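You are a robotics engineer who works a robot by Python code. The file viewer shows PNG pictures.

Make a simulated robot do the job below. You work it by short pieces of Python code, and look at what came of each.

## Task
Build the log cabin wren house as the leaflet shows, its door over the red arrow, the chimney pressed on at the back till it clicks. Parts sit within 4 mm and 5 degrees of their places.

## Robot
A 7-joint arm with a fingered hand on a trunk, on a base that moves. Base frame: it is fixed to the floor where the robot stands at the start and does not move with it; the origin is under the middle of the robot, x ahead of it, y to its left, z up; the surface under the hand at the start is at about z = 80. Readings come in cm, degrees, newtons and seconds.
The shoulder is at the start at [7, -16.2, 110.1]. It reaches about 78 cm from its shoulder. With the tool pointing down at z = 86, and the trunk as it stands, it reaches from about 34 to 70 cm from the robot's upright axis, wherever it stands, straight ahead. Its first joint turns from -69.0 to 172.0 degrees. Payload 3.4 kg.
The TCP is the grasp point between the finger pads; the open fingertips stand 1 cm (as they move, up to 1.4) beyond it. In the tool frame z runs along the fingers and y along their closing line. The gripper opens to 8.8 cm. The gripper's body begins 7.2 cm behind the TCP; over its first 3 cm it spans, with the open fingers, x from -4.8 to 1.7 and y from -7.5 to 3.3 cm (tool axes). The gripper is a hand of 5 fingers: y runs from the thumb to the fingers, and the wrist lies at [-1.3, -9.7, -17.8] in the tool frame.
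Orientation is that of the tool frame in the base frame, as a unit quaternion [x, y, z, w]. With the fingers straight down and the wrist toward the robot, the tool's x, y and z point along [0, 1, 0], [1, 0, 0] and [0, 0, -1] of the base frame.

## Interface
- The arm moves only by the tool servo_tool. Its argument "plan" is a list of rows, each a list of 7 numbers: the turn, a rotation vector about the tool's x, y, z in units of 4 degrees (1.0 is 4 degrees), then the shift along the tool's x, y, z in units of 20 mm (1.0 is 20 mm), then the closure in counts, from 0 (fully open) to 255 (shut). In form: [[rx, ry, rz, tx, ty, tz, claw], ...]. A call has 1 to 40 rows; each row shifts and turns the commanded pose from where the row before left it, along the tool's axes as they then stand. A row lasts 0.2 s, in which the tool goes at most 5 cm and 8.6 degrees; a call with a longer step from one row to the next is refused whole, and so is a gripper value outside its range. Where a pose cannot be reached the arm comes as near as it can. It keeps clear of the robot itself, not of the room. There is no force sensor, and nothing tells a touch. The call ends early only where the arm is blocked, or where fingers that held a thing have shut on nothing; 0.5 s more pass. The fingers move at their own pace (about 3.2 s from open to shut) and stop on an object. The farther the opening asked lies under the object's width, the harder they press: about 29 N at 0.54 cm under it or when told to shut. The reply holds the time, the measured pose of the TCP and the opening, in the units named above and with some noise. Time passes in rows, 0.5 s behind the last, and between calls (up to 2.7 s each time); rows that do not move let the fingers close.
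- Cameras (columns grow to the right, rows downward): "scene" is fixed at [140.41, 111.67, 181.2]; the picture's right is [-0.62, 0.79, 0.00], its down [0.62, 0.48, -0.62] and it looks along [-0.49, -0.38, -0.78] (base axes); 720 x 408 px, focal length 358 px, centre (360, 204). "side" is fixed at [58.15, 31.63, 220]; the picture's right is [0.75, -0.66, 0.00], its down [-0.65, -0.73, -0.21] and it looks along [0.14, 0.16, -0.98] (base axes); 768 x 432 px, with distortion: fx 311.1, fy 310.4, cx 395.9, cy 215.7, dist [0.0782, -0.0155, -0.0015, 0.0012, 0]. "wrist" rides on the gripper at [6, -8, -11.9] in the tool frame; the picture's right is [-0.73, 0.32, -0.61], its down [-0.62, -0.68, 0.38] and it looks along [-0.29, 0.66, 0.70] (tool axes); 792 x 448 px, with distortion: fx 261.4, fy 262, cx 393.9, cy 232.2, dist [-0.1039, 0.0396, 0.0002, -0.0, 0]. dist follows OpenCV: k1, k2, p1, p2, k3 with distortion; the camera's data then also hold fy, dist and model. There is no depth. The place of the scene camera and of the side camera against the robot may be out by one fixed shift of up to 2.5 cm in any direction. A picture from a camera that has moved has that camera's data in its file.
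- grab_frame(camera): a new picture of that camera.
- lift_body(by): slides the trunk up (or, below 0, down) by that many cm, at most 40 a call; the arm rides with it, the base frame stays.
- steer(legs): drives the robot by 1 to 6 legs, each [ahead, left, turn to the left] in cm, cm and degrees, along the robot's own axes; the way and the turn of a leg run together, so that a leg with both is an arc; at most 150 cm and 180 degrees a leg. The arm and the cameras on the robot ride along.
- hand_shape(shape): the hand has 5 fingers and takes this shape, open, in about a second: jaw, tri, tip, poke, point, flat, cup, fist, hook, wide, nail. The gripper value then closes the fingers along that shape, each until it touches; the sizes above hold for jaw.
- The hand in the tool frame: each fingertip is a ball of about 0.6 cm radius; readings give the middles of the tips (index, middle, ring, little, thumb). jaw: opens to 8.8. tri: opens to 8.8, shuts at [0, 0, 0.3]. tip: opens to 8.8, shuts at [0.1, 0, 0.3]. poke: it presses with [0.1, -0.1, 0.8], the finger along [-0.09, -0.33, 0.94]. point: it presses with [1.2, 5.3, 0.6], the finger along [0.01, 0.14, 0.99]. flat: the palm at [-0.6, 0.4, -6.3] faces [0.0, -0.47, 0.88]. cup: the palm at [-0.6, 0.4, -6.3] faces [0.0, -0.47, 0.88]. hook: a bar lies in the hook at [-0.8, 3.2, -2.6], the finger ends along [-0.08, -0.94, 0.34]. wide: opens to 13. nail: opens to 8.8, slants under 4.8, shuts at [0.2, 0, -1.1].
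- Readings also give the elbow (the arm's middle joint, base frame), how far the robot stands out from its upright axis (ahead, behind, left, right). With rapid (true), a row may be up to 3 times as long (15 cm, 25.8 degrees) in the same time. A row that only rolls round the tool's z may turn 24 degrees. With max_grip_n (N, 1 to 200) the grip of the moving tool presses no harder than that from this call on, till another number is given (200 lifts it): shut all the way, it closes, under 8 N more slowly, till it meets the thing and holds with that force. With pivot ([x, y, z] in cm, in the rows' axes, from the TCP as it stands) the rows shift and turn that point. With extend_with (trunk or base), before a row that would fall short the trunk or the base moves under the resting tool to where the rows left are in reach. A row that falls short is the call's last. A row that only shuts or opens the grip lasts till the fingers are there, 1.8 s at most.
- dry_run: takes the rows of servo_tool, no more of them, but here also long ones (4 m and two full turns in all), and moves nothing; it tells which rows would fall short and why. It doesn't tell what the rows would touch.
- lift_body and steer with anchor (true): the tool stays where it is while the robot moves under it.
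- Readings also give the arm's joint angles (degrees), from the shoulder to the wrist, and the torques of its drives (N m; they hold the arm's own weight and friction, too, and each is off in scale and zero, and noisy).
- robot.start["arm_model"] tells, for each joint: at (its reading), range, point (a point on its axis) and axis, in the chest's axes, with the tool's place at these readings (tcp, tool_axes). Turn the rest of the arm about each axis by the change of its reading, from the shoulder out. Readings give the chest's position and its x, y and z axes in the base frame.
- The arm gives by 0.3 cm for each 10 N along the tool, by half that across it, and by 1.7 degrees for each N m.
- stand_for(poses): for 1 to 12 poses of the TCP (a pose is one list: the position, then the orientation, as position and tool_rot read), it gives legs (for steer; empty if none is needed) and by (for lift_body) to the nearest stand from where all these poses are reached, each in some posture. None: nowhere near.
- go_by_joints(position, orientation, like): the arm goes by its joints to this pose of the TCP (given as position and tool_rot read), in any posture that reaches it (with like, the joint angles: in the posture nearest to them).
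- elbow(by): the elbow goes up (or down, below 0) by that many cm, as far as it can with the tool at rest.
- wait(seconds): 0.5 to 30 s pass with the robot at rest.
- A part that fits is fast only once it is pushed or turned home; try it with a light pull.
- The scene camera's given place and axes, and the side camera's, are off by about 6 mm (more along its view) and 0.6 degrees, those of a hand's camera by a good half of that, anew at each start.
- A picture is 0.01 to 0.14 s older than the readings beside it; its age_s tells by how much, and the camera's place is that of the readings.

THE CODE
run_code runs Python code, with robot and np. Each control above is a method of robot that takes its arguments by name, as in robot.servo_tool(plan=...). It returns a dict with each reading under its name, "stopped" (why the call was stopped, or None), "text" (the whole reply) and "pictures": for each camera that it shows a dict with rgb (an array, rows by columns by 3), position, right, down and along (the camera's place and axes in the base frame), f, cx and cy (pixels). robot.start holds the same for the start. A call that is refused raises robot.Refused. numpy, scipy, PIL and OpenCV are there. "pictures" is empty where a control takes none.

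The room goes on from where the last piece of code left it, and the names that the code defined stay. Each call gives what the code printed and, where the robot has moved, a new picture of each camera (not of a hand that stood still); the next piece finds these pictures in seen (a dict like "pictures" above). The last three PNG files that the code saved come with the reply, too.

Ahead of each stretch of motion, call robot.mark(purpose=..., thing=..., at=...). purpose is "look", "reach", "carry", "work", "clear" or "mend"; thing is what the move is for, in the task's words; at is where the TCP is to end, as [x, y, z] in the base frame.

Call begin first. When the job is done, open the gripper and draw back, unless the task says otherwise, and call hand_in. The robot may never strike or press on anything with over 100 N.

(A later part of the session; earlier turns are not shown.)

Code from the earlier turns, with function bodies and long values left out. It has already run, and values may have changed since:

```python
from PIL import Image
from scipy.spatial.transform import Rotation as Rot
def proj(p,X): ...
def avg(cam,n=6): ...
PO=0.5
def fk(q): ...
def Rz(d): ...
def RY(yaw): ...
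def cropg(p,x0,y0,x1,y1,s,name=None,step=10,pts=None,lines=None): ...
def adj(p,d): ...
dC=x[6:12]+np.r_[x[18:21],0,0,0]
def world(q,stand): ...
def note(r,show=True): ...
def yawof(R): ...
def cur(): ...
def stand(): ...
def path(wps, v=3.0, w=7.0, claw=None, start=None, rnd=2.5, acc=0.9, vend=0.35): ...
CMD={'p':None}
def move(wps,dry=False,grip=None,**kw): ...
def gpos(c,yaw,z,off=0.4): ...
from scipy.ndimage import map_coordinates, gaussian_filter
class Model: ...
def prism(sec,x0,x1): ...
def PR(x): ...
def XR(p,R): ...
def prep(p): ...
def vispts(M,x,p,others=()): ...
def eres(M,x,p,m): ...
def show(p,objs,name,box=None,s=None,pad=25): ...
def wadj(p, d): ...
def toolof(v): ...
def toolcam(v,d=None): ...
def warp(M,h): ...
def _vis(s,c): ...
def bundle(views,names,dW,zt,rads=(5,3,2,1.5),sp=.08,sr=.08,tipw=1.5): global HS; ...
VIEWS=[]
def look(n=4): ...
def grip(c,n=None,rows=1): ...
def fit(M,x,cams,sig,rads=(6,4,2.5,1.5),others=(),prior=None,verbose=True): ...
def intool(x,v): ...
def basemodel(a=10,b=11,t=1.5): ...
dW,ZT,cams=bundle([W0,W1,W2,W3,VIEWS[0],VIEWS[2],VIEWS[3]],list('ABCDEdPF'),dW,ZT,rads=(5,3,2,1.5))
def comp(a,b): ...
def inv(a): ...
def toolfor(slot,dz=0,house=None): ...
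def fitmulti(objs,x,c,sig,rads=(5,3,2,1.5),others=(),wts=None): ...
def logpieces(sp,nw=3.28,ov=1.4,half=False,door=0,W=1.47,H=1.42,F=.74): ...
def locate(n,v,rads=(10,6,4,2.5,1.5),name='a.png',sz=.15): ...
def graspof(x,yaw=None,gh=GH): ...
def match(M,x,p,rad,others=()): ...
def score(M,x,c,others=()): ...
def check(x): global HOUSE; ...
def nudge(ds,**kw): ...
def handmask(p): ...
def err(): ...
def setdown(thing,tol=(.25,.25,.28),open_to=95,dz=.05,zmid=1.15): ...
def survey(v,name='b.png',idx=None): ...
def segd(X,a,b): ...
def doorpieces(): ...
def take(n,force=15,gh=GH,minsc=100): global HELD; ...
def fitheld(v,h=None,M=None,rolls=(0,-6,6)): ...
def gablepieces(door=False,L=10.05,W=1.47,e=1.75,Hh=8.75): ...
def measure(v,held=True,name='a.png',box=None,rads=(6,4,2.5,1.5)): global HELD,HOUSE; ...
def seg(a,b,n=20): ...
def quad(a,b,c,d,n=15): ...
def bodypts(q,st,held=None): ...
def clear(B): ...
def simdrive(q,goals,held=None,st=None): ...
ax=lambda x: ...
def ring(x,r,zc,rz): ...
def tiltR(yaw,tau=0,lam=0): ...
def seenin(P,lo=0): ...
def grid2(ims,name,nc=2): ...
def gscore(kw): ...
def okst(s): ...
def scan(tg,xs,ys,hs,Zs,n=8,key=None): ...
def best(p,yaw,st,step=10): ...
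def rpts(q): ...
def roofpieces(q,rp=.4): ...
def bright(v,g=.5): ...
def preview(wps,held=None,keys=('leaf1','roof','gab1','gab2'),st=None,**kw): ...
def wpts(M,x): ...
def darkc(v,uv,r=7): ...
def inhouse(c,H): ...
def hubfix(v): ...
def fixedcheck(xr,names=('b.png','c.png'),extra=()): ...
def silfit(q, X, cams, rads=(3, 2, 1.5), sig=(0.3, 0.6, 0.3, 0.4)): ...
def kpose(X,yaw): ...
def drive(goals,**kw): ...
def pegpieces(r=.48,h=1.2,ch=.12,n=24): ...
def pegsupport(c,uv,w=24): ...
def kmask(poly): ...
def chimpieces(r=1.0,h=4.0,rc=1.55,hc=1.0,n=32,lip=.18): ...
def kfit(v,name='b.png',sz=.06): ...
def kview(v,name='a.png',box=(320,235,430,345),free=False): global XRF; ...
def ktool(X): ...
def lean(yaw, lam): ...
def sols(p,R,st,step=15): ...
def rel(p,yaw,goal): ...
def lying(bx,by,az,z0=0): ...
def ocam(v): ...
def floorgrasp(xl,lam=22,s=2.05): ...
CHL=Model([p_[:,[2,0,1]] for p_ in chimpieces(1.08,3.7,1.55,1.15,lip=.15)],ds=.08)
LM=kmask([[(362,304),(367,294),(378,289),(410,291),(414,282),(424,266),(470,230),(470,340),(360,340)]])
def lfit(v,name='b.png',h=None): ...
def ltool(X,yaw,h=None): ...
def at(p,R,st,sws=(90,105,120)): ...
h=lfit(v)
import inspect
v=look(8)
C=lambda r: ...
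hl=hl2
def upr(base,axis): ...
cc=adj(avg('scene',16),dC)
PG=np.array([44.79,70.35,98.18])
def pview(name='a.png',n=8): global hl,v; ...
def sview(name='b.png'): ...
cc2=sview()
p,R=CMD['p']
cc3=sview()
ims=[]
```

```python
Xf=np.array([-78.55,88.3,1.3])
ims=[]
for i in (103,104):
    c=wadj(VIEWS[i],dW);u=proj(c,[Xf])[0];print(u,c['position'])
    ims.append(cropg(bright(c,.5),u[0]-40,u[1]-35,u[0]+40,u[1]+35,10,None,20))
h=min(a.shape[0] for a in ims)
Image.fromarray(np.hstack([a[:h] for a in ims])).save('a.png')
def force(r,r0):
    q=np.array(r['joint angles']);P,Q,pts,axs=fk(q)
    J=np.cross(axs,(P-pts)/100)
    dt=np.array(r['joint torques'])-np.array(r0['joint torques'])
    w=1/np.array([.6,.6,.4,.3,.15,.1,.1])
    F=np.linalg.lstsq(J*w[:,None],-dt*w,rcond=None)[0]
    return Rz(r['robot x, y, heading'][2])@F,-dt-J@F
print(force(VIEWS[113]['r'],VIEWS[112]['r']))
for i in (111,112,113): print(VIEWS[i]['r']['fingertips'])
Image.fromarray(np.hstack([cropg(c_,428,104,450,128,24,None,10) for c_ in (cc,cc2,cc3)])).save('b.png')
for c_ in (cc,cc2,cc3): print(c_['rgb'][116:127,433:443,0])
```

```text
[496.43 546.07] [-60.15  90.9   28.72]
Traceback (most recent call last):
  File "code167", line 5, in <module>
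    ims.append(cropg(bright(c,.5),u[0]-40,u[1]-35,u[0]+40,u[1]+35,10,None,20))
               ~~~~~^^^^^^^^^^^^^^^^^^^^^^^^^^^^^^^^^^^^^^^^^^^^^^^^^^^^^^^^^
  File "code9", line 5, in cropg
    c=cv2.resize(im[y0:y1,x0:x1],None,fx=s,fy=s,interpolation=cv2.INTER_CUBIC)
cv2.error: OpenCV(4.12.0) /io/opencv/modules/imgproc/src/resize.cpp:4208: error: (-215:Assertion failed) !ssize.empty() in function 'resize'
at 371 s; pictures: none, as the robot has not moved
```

```python
Image.fromarray(np.hstack([bright(VIEWS[103],.5)['rgb'],bright(VIEWS[104],.5)['rgb']])).save('a.png')
def force(r,r0):
    q=np.array(r['joint angles']);P,Q,pts,axs=fk(q)
    J=np.cross(axs,(P-pts)/100)
    dt=np.array(r['joint torques'])-np.array(r0['joint torques'])
    w=1/np.array([.6,.6,.4,.3,.15,.1,.1])
    F=np.linalg.lstsq(J*w[:,None],-dt*w,rcond=None)[0]
    return Rz(r['robot x, y, heading'][2])@F,-dt-J@F
print(force(VIEWS[113]['r'],VIEWS[112]['r']))
for i in (111,112,113): print(VIEWS[i]['r']['fingertips'])
Image.fromarray(np.hstack([cropg(c_,428,104,450,128,24,None,10) for c_ in (cc,cc2,cc3)])).save('b.png')
for c_ in (cc,cc2,cc3): print(c_['rgb'][116:127,433:443,0])
Image.fromarray(np.hstack([cropg(bright(VIEWS[i],.5),305,240,385,305,8,None,10) for i in (111,112,113)])).save('c.png')
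```

```text
(array([-1.09, -1.86,  6.9 ]), array([-0.23, -0.39,  0.31,  0.05, -0.01, -0.05,  0.14]))
[[0.72, 1.25, 0.34], [-0.68, 1.28, 0.24], [-2.0, -0.28, -5.47], [-3.06, -0.52, -5.92], [-0.05, -1.7, 0.21]]
[[0.72, 1.25, 0.34], [-0.68, 1.28, 0.24], [-2.0, -0.28, -5.47], [-3.06, -0.52, -5.92], [-0.05, -1.7, 0.21]]
[[0.72, 1.25, 0.34], [-0.68, 1.28, 0.24], [-2.0, -0.28, -5.47], [-3.06, -0.52, -5.92], [-0.15, -1.71, 0.19]]
[[ 27  29  32  14  16  24  16  12  12  42]
 [ 27  29  28  12  15  23  15   9  12  28]
 [ 27  26  29  24  41  40  12   7  20  22]
 [ 25  24  27  72 150 144  46  32  26  23]
 [ 25  24  25  92 171 136  41  28  22  19]
 [ 25  22  30 112 180 137  38  25  25  29]
 [ 19  19  38 117 188  83  24  25  28  24]
 [ 30  29  31  38  52  24  22  39  22  22]
 [ 30  28  30  29  26  24  31  22  19  19]
 [ 28  26  24  28  38  23  15  21  20  23]
 [ 27  25  27  32  20  15  14  18  22  27]]
[[ 27  31  28  14  14  16  11   9  43  45]
 [ 27  32  22  14  17  13  12   6  20  42]
 [ 27  32  17  14  19  14  12   7  23  25]
 [ 25  29  15  13  20  14  11   6  28  22]
 [ 23  27  16  29  43  27   7  18  28  22]
 [ 24  18  31 113 155 104  31  24  26  38]
 [ 17  15  35 110 178  74  18  22  29  25]
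 [ 26  25  30  37  49  19  16  40  23  21]
 [ 28  28  29  27  22  21  37  23  19  19]
 [ 28  25  22  25  36  28  16  20  19  22]
 [ 26  23  26  31  20  15  13  17  22  27]]
[[ 28  32  29  15  16  21  12  17  56  90]
 [ 28  32  22  15  17  15  12  10  43  43]
 [ 28  37  20  14  18  14  13   8  26  44]
 [ 26  28  17  14  20  15  12   9  26  21]
 [ 24  27  13  14  21  11  11  18  32  28]
 [ 23  20  23  50  67  20  10  22  29  23]
 [ 17  19  31  91 159  71  24  26  34  23]
 [ 28  26  27  32  46  18  19  42  21  21]
 [ 31  28  27  31  23  22  38  22  17  23]
 [ 31  27  24  27  27  27  20  21  21  21]
 [ 28  25  27  20  21  16  15  18  21  25]]
at 371 s; pictures: a.png, b.png, c.png
```

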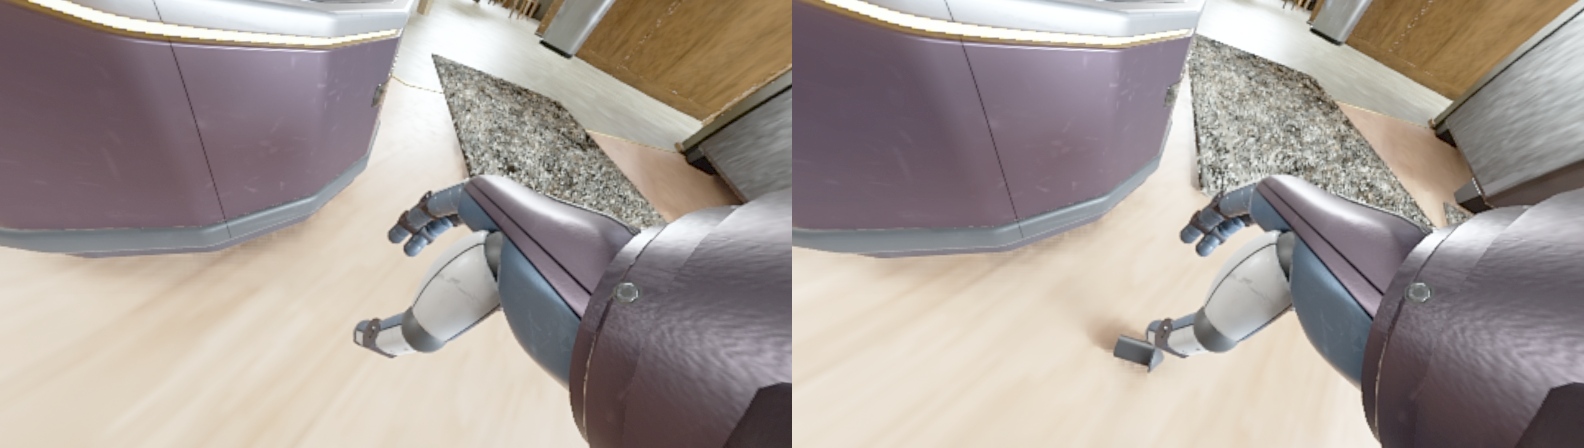

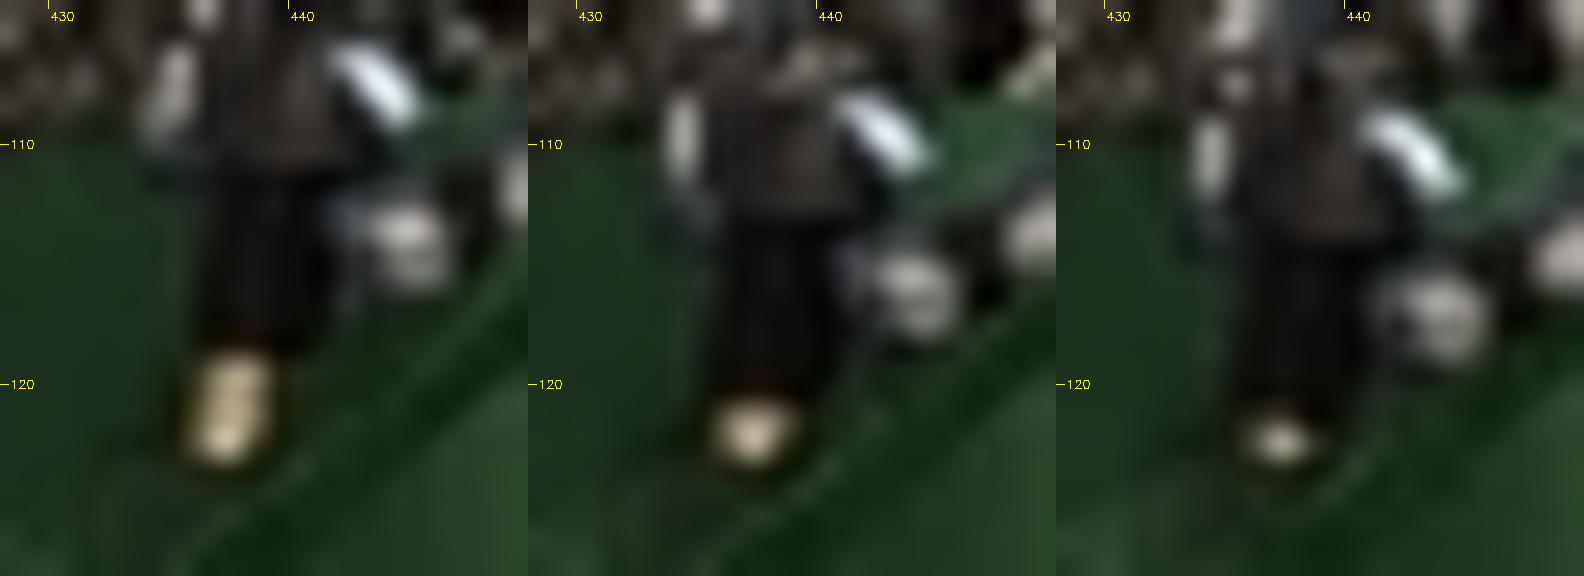

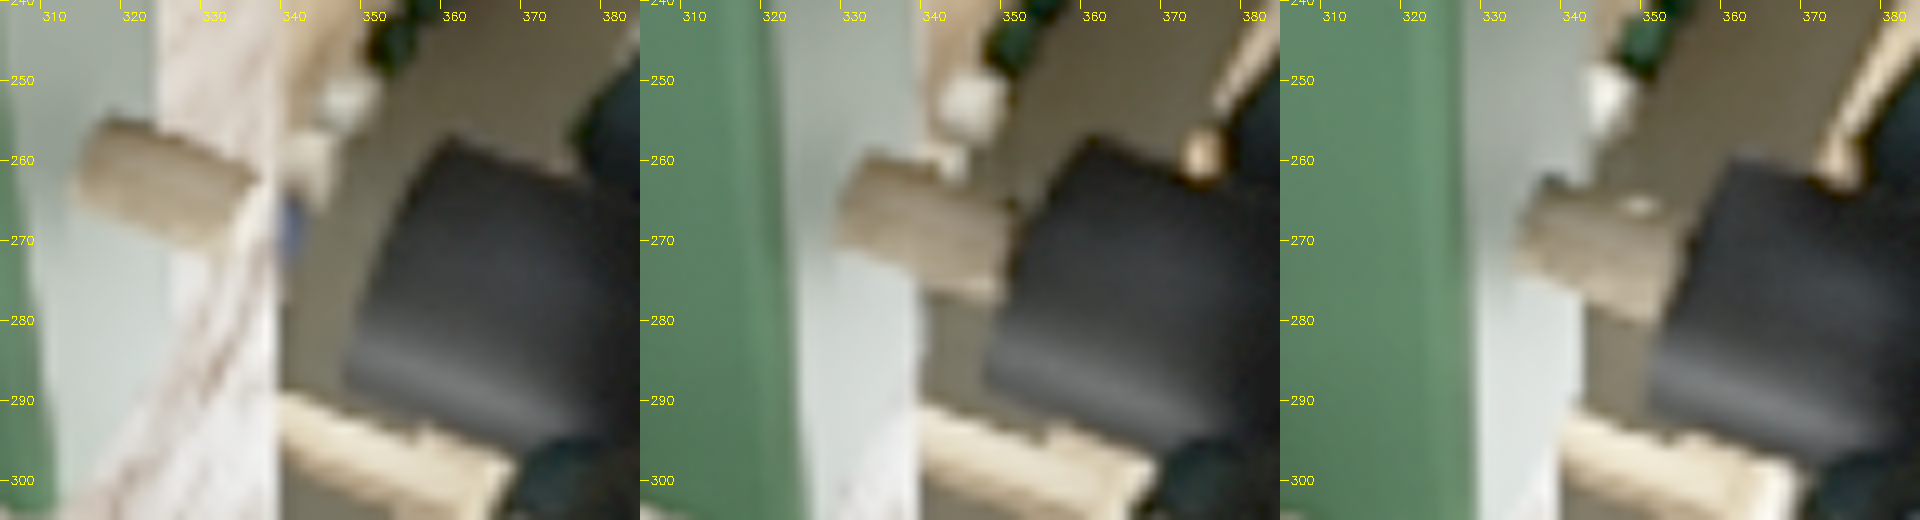

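```python
import matplotlib
print('mpl')
```

```text
Traceback (most recent call last):
  File "code169", line 1, in <module>
    import matplotlib
ModuleNotFoundError: No module named 'matplotlib'
at 371 s; pictures: none, as the robot has not moved
```

```python
def prof(c,a,d,L,ch=None):
    d=np.array(d)/np.linalg.norm(d);n=np.array([-d[1],d[0]]);s=np.arange(0,L,1.)
    out=[]
    for k in range(3):
        out.append(np.mean([map_coordinates(c['rgb'][...,k].astype(float),((np.array(a)+o*n+s[:,None]*d)-PO)[:,::-1].T,order=1) for o in (-1.5,0,1.5)],0))
    return np.array(out)
print(PO)
for i,a in ((111,(311,258.9)),(112,(326,263.3)),(113,(331,266.6))):
    pr=prof(VIEWS[i],a,(.935,.355),50 if i==111 else 34);print(i);print(pr.round().astype(int))
```

```text
0.5
111
[[ 86  87  87  89  88  87  88  93 100 106 108 108 110 113 117 119 120 122 124 124 126 126 127 133 145 177 211 220 198 166 128  84  53  45  48  53  55  55  55
   56  57  56  49  34  20  14  14  15  16  17]
 [ 99  99  98  95  87  78  74  77  84  89  91  92  94  97 100 102 103 105 106 106 107 108 109 115 128 164 201 212 189 157 121  82  56  47  48  51  51  52  52
   52  53  53  47  34  20  15  15  16  17  18]
 [ 85  85  84  79  68  56  50  51  57  62  64  64  66  68  72  74  75  76  77  77  78  78  79  84  99 139 180 195 175 147 119  89  66  53  45  40  37  37  37
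   37  38  39  35  25  16  13  14  15  16  16]]
112
[[ 87  87  88  89  84  76  77  82  85  87  91  95  99 102 105 104 103 103 103 102  99  96  95  94  93  81  55  26  12   9  10  11  12  13]
 [ 99  99 100  98  86  71  67  68  71  74  77  81  84  87  90  90  89  89  90  89  86  83  82  81  80  70  46  21  10  10  12  12  13  13]
 [ 86  86  87  84  70  52  46  46  49  50  53  57  60  63  66  66  65  65  66  65  63  60  59  58  58  51  32  12   5   8  11  11  12  13]]
113
[[ 93  94  96  94  86  79  77  82  89  93  95  98 101 103 106 110 113 113 116 119 122 126 126 114  86  45  19  10  11  13  14  14  14  14]
 [104 105 106 101  87  74  69  72  78  81  83  85  89  91  93  97  99  99 102 104 108 111 112 101  75  39  17  10  12  14  15  15  15  15]
 [ 91  93  94  88  72  56  48  50  55  57  59  61  64  66  69  72  74  74  76  78  81  84  85  77  58  29  12   9  12  13  14  15  15  15]]
at 371 s; pictures: none, as the robot has not moved
```

```python
E={111:((311,258.9),3.9,42.9),112:((326,263.3),4.2,25.95),113:((331,266.6),4.1,24.55)}
dv=np.array([.935,.355]);dv/=np.linalg.norm(dv)
def hz(c,X): d=X-c['position'];d[2]=0;return d/np.linalg.norm(d)
from scipy.optimize import brentq
for i,c_ in ((111,cc),(112,cc2),(113,cc3)):
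    c=wadj(VIEWS[i],dW);a_,s0,s1=E[i];u=hz(c,PG);us=hz(c_,PG)
    f0=proj(c,[PG-.45*u])[0]@dv
    if i==111:
        hp=brentq(lambda H:proj(c,[PG-.45*u+[0,0,H]])[0]@dv-f0-(25.0-s0),0,3);print('peg height',hp,'full length in scene',proj(c_,[PG-.45*us])[0][1]-proj(c_,[PG+.45*us+[0,0,hp]])[0][1])
    col=c_['rgb'][116:126,434:441,0].astype(float)
    for g in (1,2.2):
        L=col**g;row=(L-(22**g)).sum(1);full=((cc['rgb'][121,434:441,0].astype(float)**g)-22**g).sum();print('  gamma',g,'rows',(row/full).round(2),(row/full).sum().round(2))
    for dd in (-.2,0,.2,.4):
        H=brentq(lambda H:proj(c,[PG+(dd-1.08)*u+[0,0,H]])[0]@dv-f0-(s1-s0),0,4)
        gs=proj(c_,[PG-.45*us*.785])[0][1]-proj(c_,[PG+dd*u-1.05*us+[0,0,H]])[0][1]
        print(i,'dd',dd,'H %.2f'%H,'mean visible px %.2f'%gs)
```

```text
peg height 1.3269484678673518 full length in scene 4.582578288077627
  gamma 1 rows [-0.03 -0.06  0.06  0.87  0.93  1.    0.87  0.21  0.09  0.05] 4.01
  gamma 2.2 rows [-0.   -0.01  0.03  0.76  0.88  1.    0.87  0.07  0.02  0.02] 3.63
111 dd -0.2 H 2.61 mean visible px 5.09
111 dd 0 H 2.56 mean visible px 4.63
111 dd 0.2 H 2.52 mean visible px 4.16
111 dd 0.4 H 2.47 mean visible px 3.69
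  gamma 1 rows [-0.08 -0.1  -0.1  -0.12  0.03  0.83  0.76  0.16  0.08  0.05] 1.52
  gamma 2.2 rows [-0.01 -0.01 -0.01 -0.02  0.02  0.72  0.75  0.05  0.02  0.01] 1.53
112 dd -0.2 H 1.51 mean visible px 2.56
112 dd 0 H 1.47 mean visible px 2.10
112 dd 0.2 H 1.42 mean visible px 1.63
112 dd 0.4 H 1.38 mean visible px 1.17
  gamma 1 rows [-0.03 -0.08 -0.08 -0.1  -0.1   0.15  0.68  0.14  0.09  0.05] 0.73
  gamma 2.2 rows [-0.   -0.01 -0.01 -0.01 -0.01  0.08  0.58  0.05  0.02  0.01] 0.69
113 dd -0.2 H 1.40 mean visible px 2.32
113 dd 0 H 1.36 mean visible px 1.86
113 dd 0.2 H 1.32 mean visible px 1.40
113 dd 0.4 H 1.28 mean visible px 0.95
at 371 s; pictures: none, as the robot has not moved
```

```python
p,R=CMD['p'];u=hz(wadj(v,dW),PG)
robot.mark(purpose='mend',thing='chimney',at=[float(a) for a in p+[0,0,.2]-.25*u])
move([(p+[0,0,.5],R),(p+[0,0,.55]-.25*u,R)],v=1.5,rnd=.05,vend=.2,acc=.1)
base,axis=pview();cc4=sview()
def depth(v,c_):
    c=wadj(v,dW);u=hz(c,PG);us=hz(c_,PG)
    a_=proj(c,[PG-.45*u])[0]-6*dv;pr=prof(v,a_,dv,36);print(a_);print(pr.round().astype(int))
    col=c_['rgb'][116:126,434:441,0].astype(float)
    for g in (1,2.2):
        L=col**g;row=(L-(22**g)).sum(1);full=((cc['rgb'][121,434:441,0].astype(float)**g)-22**g).sum();print('  gamma',g,'rows',(row/full).round(2),(row/full).sum().round(2))
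depth(v,cc4);print(force(v['r'],VIEWS[112]['r']),v['r']['fingertips'])
```

```text
t 371.8 stop None pos [44.07, 70.46, 101.89] yaw 89.99 ztilt [48.67  0.48] w 1.67 
   q [59.8, 48.3, -82.1, 116.3, 13.7, -34.5, -9.4] tq [11.92, 1.72, 7.55, 2.19, -0.53, 0.39, -0.06] 
   elbow [18.74, 37.2, 115.7] base [-10.3, 72.65, 3.5] chest [-10.11, 72.48, 126.55]
view 114 tool [ 44.21  70.52 101.85] yaw 89.92 tilt [48.62  0.33]
fit [   1.64   -0.03    1.53 -175.66   34.95  180.  ] sd [0.04 0.05 0.07 1.53 1.62 0.01] n [114] rms 0.33
axis at grasp [ 0.05 -0.15  0.41] score 88.52452954571291
base [44.64 70.51 99.65] rel [-0.15  0.16  1.47] tilt [-3.07 -4.3 ]
Traceback (most recent call last):
  File "code172", line 4, in <module>
    base,axis=pview();cc4=sview()
              ~~~~~^^
  File "code164", line 10, in pview
    A=cropg(bright(c,.6),310,235,400,310,9,None,10,lines=[(proj(c,PG+C(.45)),(255,0,0)),(proj(c,PG+C(.45)+[0,0,1.2]),(255,0,0)),(proj(c,base+C(1.09)),(0,255,255)),(proj(c,PG+C(1.09)),(255,0,255))])
                                                                     ~^^^^^
  File "code162", line 6, in <lambda>
    a=np.arange(41)*np.pi/20;C=lambda r:np.c_[r*np.cos(a),r*np.sin(a),0*a]
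                                        ~~~~~^^^^^^^^^^^^^^^^^^^^^^^^^^^^^
ValueError: all the input array dimensions except for the concatenation axis must match exactly, but along dimension 0, the array at index 0 has size 2 and the array at index 2 has size 0
at 372 s; pictures: scene, wrist, side
```

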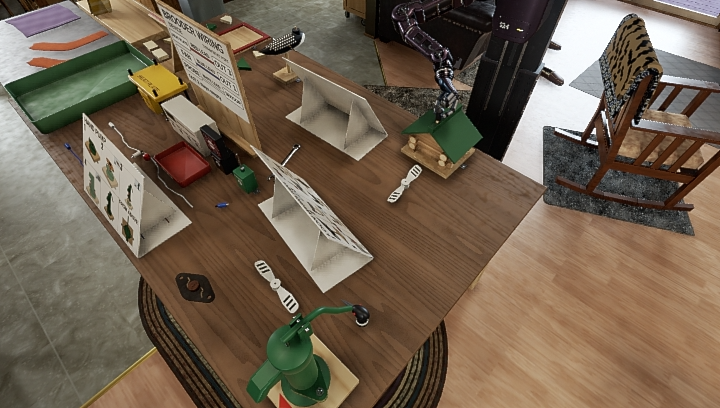

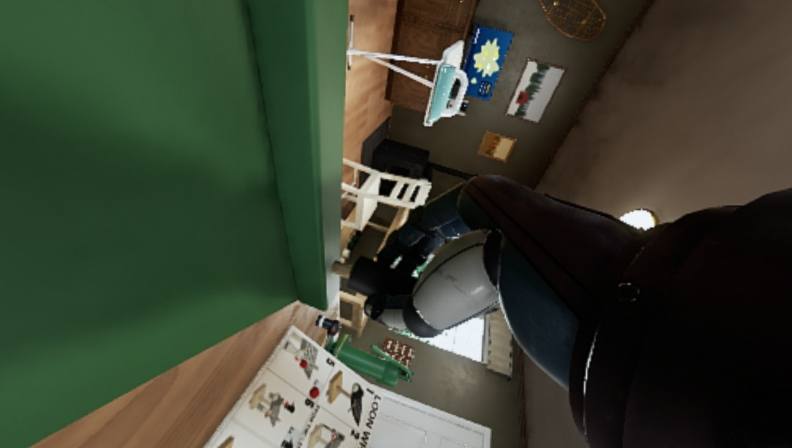

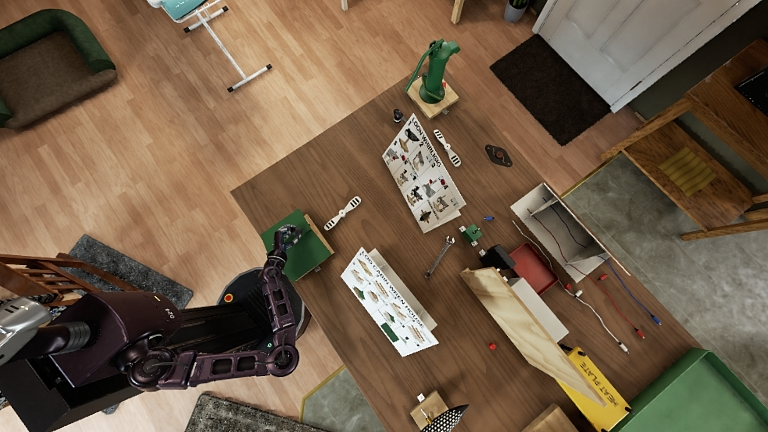

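```python
def C(r): a=np.arange(41)*np.pi/20;return np.c_[r*np.cos(a),r*np.sin(a),0*a]
hl=np.array([1.66,-.21,1.42,-180.7,32.5,180])
def lfit(v,name='b.png',h=None):
    c=prep(toolcam(v));c['m']=LM
    h=fit(CHL,hl if h is None else h,c,[.3,.05,.1,.7,3,.01],rads=(4,3,2,1.5,1.5));print('axis at grasp',PR(comp(h,[1.95,0,0,0,0,0]))[0],'score',score(CHL,h,c));show(bright(c,.7),[(CHL,h)],name,box=(330,235,440,325));return h
base,axis=pview();cc4=sview()
def depth(v,c_):
    c=wadj(v,dW);u=hz(c,PG);us=hz(c_,PG)
    a_=proj(c,[PG-.45*u])[0]-6*dv;pr=prof(v,a_,dv,36);print(a_);print(pr.round().astype(int))
    col=c_['rgb'][116:126,434:441,0].astype(float)
    for g in (1,2.2):
        L=col**g;row=(L-(22**g)).sum(1);full=((cc['rgb'][121,434:441,0].astype(float)**g)-22**g).sum();print('  gamma',g,'rows',(row/full).round(2),(row/full).sum().round(2))
depth(v,cc4);print(force(v['r'],VIEWS[112]['r']),v['r']['fingertips'])
Image.fromarray(np.hstack([cropg(bright(VIEWS[i],.45),320,240,425,315,6,None,10) for i in (112,113,115)])).save('c.png')
```

```text
view 115 tool [ 44.21  70.52 101.85] yaw 89.92 tilt [48.62  0.33]
fit [   1.78   -0.17    1.38 -179.94   29.52  180.  ] sd [0.03 0.03 0.05 0.47 0.93 0.01] n [126] rms 0.37
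axis at grasp [ 0.09 -0.17  0.42] score 84.29575511891701
base [44.44 70.38 99.6 ] rel [-0.35  0.03  1.42] tilt [ 2.43 -0.8 ]
[325.78 264.75]
[[ 77  83  86  88  90  91  86  80  78  80  82  84  89  94  97 100 101 102 102 102 103 105 106 108 107  91  58  29  15  14  14  15  15  16  16  16]
 [ 92  96  99 100 101  99  88  76  68  68  70  71  76  81  84  86  88  88  89  89  90  92  92  94  95  81  51  26  15  14  15  15  16  17  17  17]
 [ 76  82  86  87  89  86  73  58  48  47  49  50  53  58  61  63  65  65  65  65  67  68  69  71  72  62  39  19  12  13  15  15  15  16  16  16]]
  gamma 1 rows [-0.09 -0.11 -0.11 -0.15  0.17  1.17  0.9   0.2   0.11  0.05] 2.16
  gamma 2.2 rows [-0.01 -0.01 -0.01 -0.02  0.09  1.33  1.04  0.07  0.03  0.02] 2.52
(array([-2.31, -1.66,  1.96]), array([-0.23, -0.06,  0.13,  0.01, -0.04, -0.01,  0.08])) [[0.72, 1.25, 0.34], [-0.68, 1.22, 0.23], [-2.0, -0.28, -5.47], [-3.06, -0.52, -5.92], [0.09, -1.67, 0.19]]
at 372 s; pictures: a.png, b.png, c.png
```

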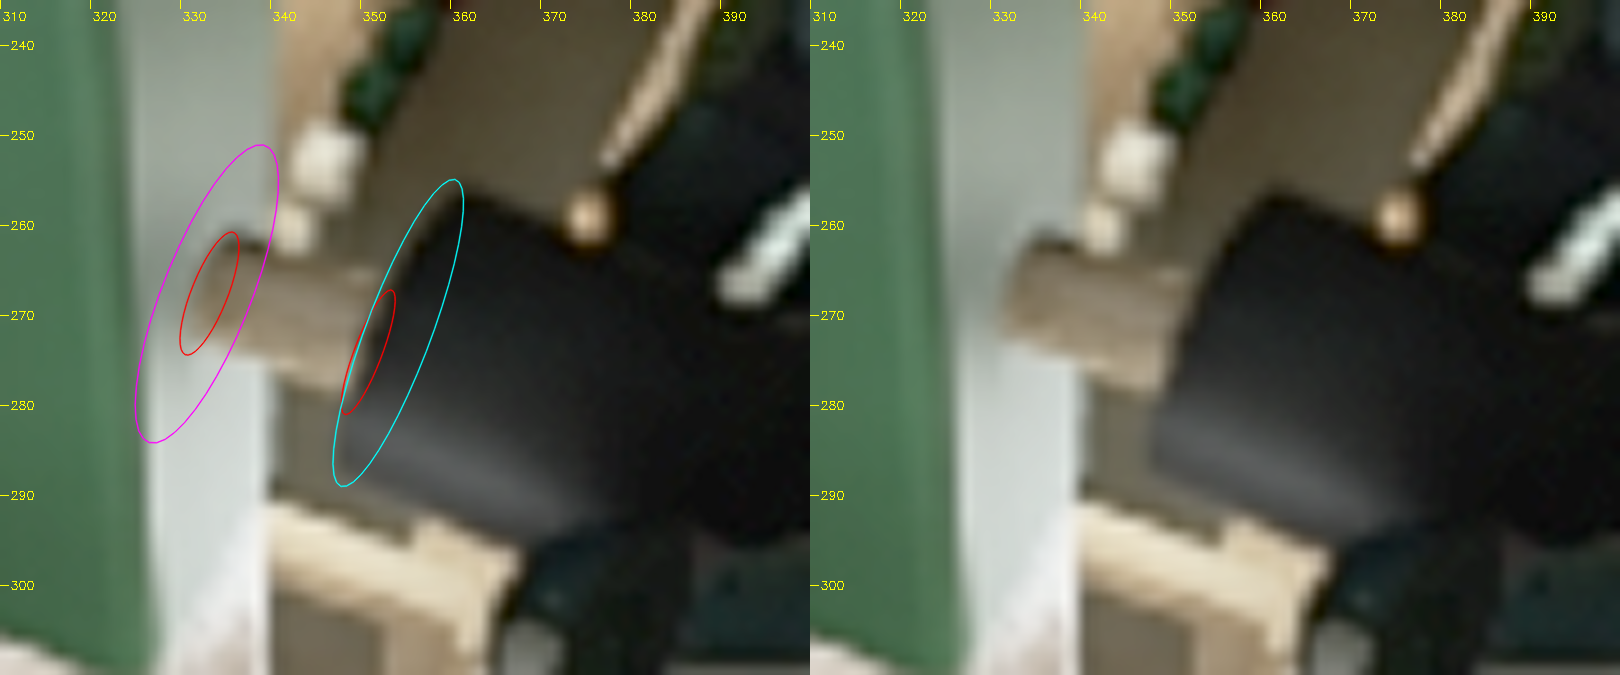

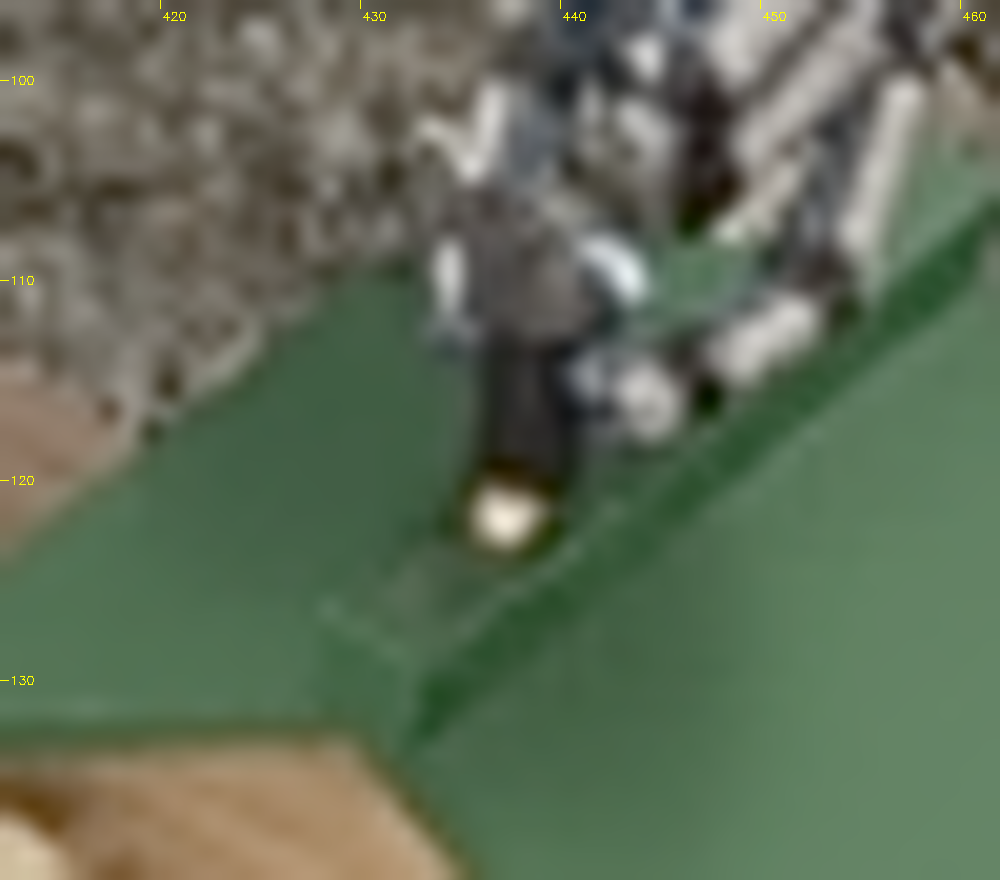

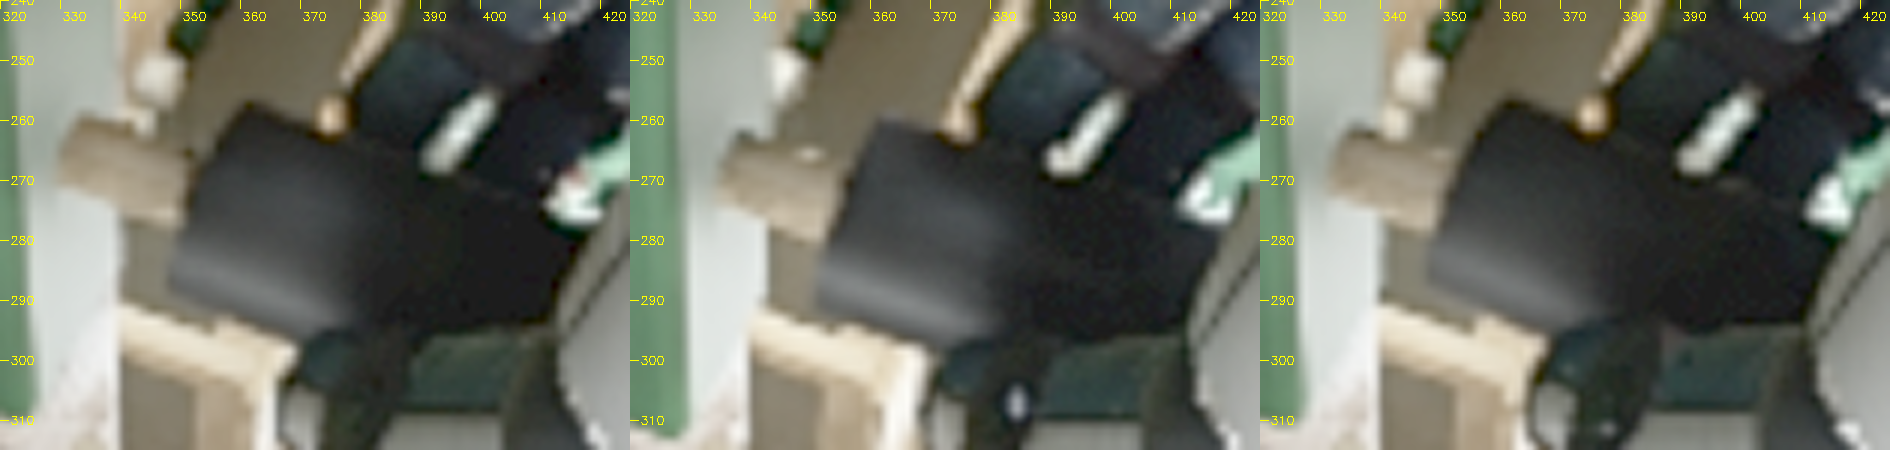

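```python
p,R=CMD['p'];d=np.array([.14,-.05,0])
robot.mark(purpose='carry',thing='chimney',at=[float(a) for a in p+d-[0,0,.35]])
move([(p+d+[0,0,.03],R),(p+d-[0,0,.35],R)],v=1.5,rnd=.02,vend=.12,acc=.03)
base,axis=pview();cc5=sview();depth(v,cc5);print(force(v['r'],VIEWS[112]['r']),v['r']['fingertips'])
```

```text
t 372.9 stop None pos [44.16, 70.27, 101.49] yaw 90.04 ztilt [48.67  0.58] w 1.65 
   q [59.2, 48.2, -82.0, 115.7, 13.1, -33.9, -9.3] tq [11.75, 2.03, 7.51, 2.43, -0.57, 0.4, -0.06] 
   elbow [18.63, 37.23, 115.24] base [-10.3, 72.65, 3.5] chest [-10.1, 72.48, 126.56]
view 116 tool [ 44.26  70.39 101.41] yaw 89.97 tilt [48.59  0.34]
fit [   1.74   -0.17    1.39 -179.67   30.48  180.  ] sd [0.03 0.03 0.06 0.55 1.04 0.01] n [100] rms 0.36
axis at grasp [ 0.06 -0.18  0.4 ] score 71.21194676020554
base [44.51 70.24 99.2 ] rel [-0.28 -0.11  1.02] tilt [ 1.53 -0.99]
[333.26 265.2 ]
[[67 76 79 80 80 72 56 45 42 44 50 57 63 70 75 79 85 89 85 63 33 16 10 10 11 11 12 12 12 12 12 12 12 12 11 11]
 [78 86 88 89 87 76 55 41 36 37 44 50 56 61 66 69 76 80 76 56 29 14 10 11 11 12 13 13 13 13 13 13 13 13 13 12]
 [65 74 77 78 77 65 43 28 22 24 30 36 40 45 49 51 57 61 58 42 20 10  8 10 11 12 12 12 12 12 12 12 12 12 12 12]]
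  gamma 1 rows [-0.05 -0.11 -0.1  -0.12 -0.13  0.12  0.84  0.14  0.05  0.01] 0.65
  gamma 2.2 rows [-0.   -0.01 -0.01 -0.02 -0.02  0.07  0.91  0.06  0.02  0.  ] 0.99
(array([-1.15, -0.94,  1.32]), array([-0.05, -0.17,  0.19,  0.01,  0.03, -0.02,  0.08])) [[0.72, 1.25, 0.34], [-0.73, 1.3, 0.29], [-2.0, -0.28, -5.47], [-3.06, -0.52, -5.92], [0.06, -1.72, 0.18]]
at 373 s; pictures: scene, wrist, side, a.png, b.png
```

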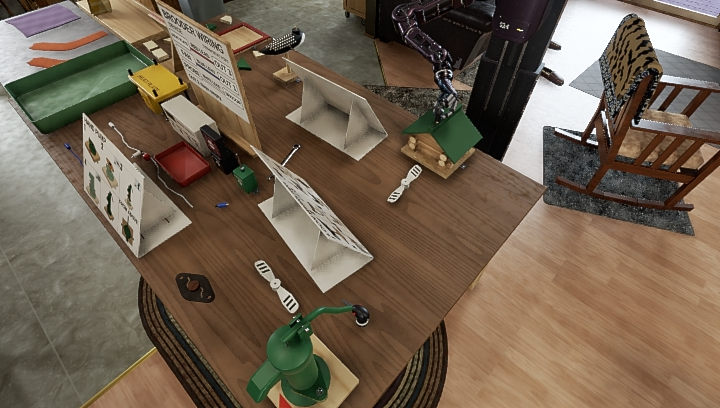

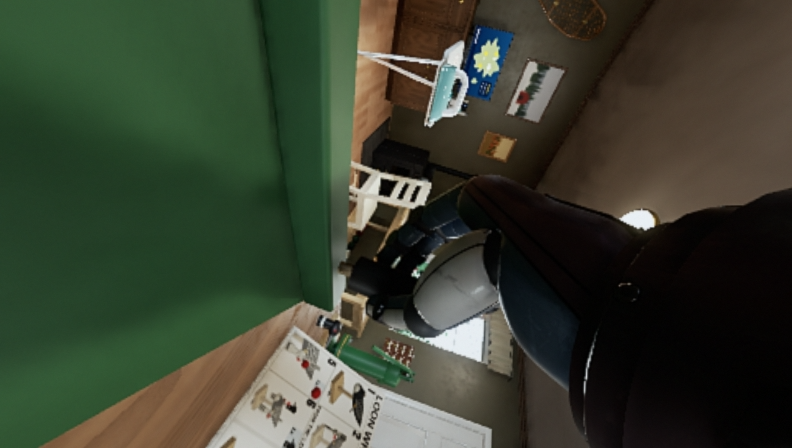

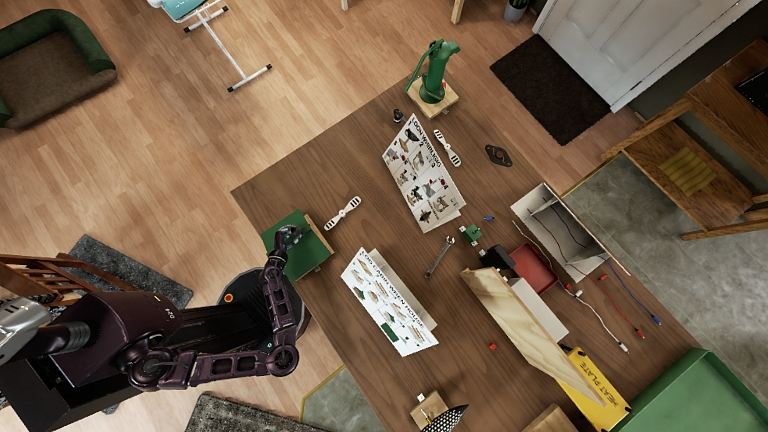

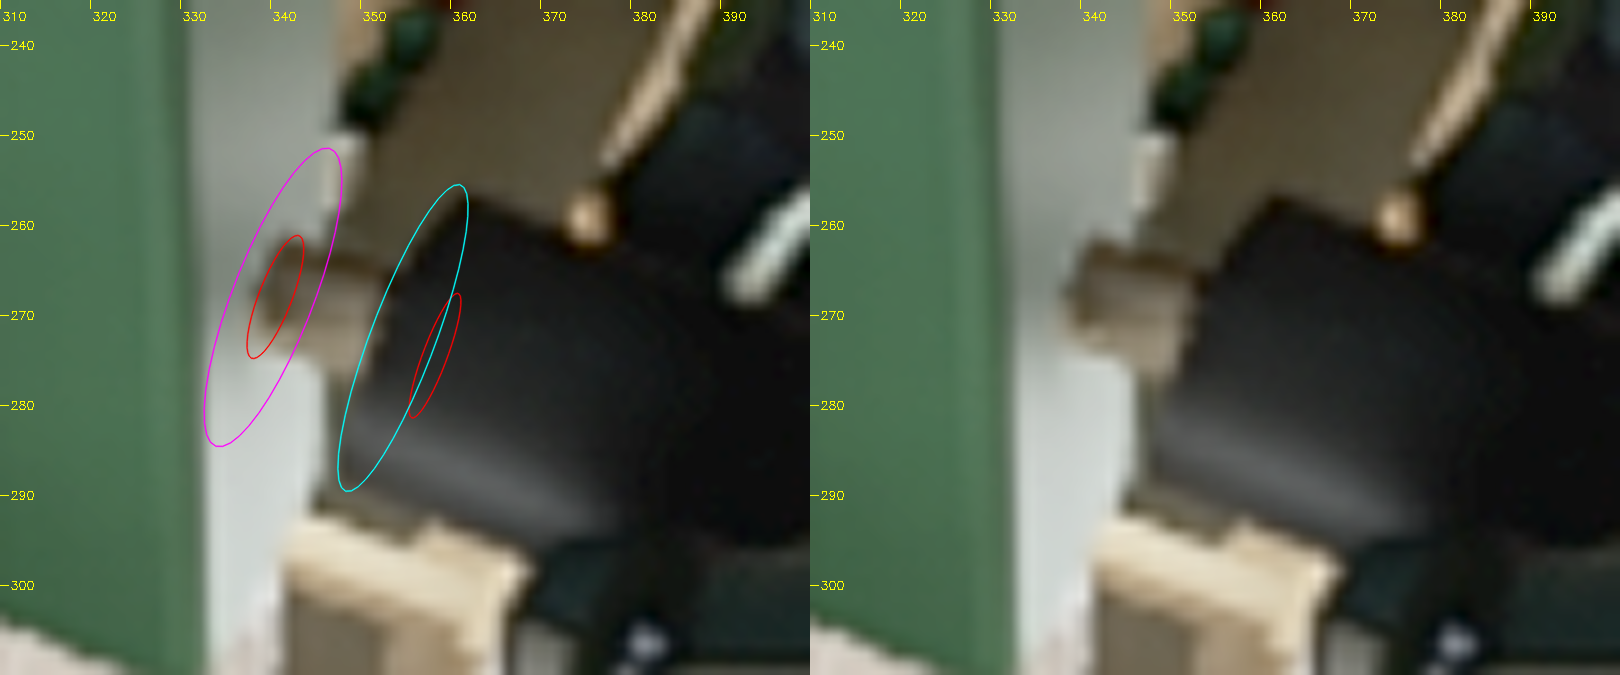

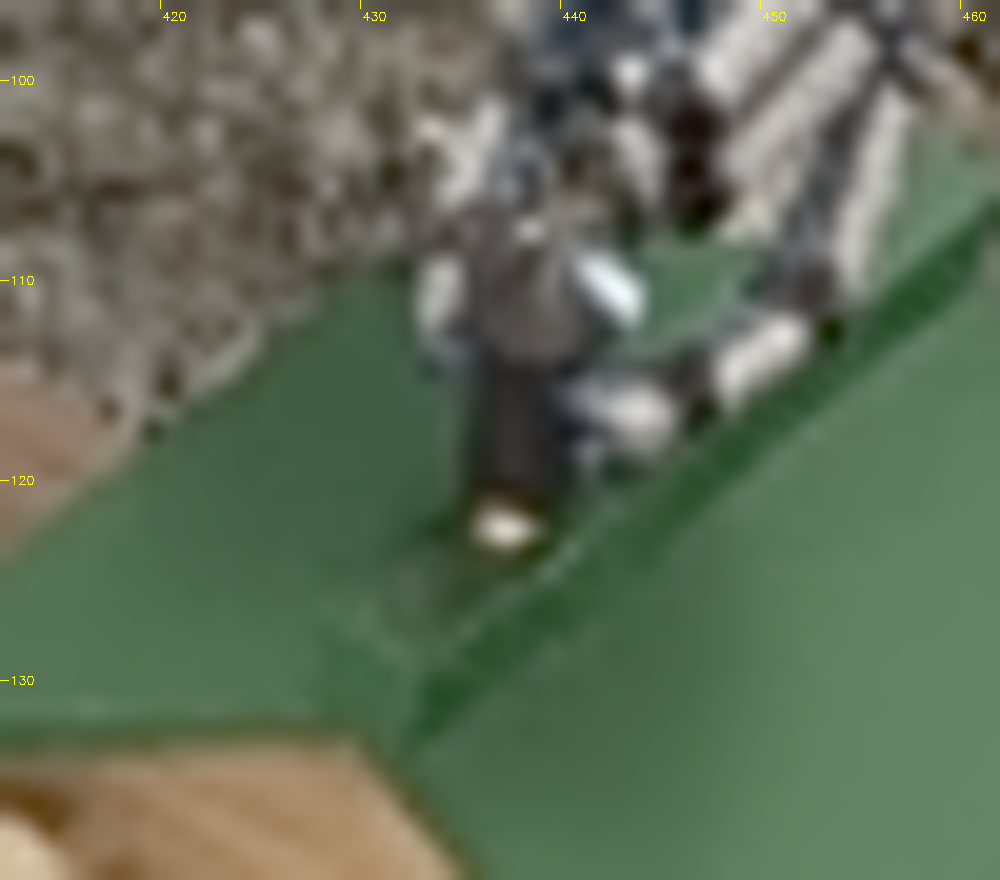

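```python
p,R=CMD['p']
robot.mark(purpose='work',thing='chimney',at=[float(a) for a in p-[0,0,.75]])
move([(p+[.02,.02,-.75],R)],v=1.5,rnd=.02,vend=.15,acc=.05)
base,axis=pview();cc5=sview();depth(v,cc5);print(force(v['r'],VIEWS[112]['r']),v['r']['fingertips'])
```

```text
t 374.0 stop None pos [44.24, 70.45, 100.78] yaw 90.04 ztilt [48.67  0.58] w 1.65 
   q [58.0, 47.9, -81.8, 114.8, 12.0, -33.2, -9.1] tq [11.56, 1.71, 7.64, 2.31, -0.61, 0.38, -0.05] 
   elbow [18.53, 37.19, 114.82] base [-10.3, 72.65, 3.5] chest [-10.11, 72.48, 126.56]
view 117 tool [ 44.4   70.44 100.73] yaw 89.90 tilt [48.59  0.34]
fit [   1.74   -0.17    1.36 -179.6    30.    180.  ] sd [0.03 0.03 0.06 0.57 1.03 0.01] n [105] rms 0.25
axis at grasp [ 0.05 -0.18  0.38] score 81.01879307829195
base [44.63 70.3  98.54] rel [-0.16 -0.05  0.36] tilt [ 1.99 -1.15]
[343.02 268.41]
[[26 29 42 50 52 53 54 55 55 47 27 11  7  8  9  9 10 10 11 11 10 11 11 11 12 11 11 11 11 11 11 10 10 10  9  8]
 [43 41 50 55 57 57 57 55 52 43 24 11  8  9 10 10 10 11 11 11 12 12 12 13 13 13 13 12 12 12 12 12 11 11 10  9]
 [26 29 42 49 51 51 49 45 42 34 18  8  7  9 10 10 10 11 11 11 12 12 12 12 12 12 13 12 12 12 12 12 11 11 10  9]]
  gamma 1 rows [-0.04  0.12  0.02 -0.12 -0.13 -0.19 -0.2   0.03  0.12  0.05] -0.34
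  gamma 2.2 rows [ 0.01  0.1   0.04 -0.01 -0.02 -0.03 -0.02  0.02  0.03  0.01] 0.13
(array([-1.95, -1.42,  1.73]), array([ 0.17,  0.01,  0.08, -0.03,  0.05,  0.  ,  0.07])) [[0.72, 1.25, 0.34], [-0.73, 1.3, 0.29], [-2.0, -0.28, -5.47], [-3.06, -0.52, -5.92], [0.06, -1.72, 0.18]]
at 374 s; pictures: scene, wrist, side, a.png, b.png
```

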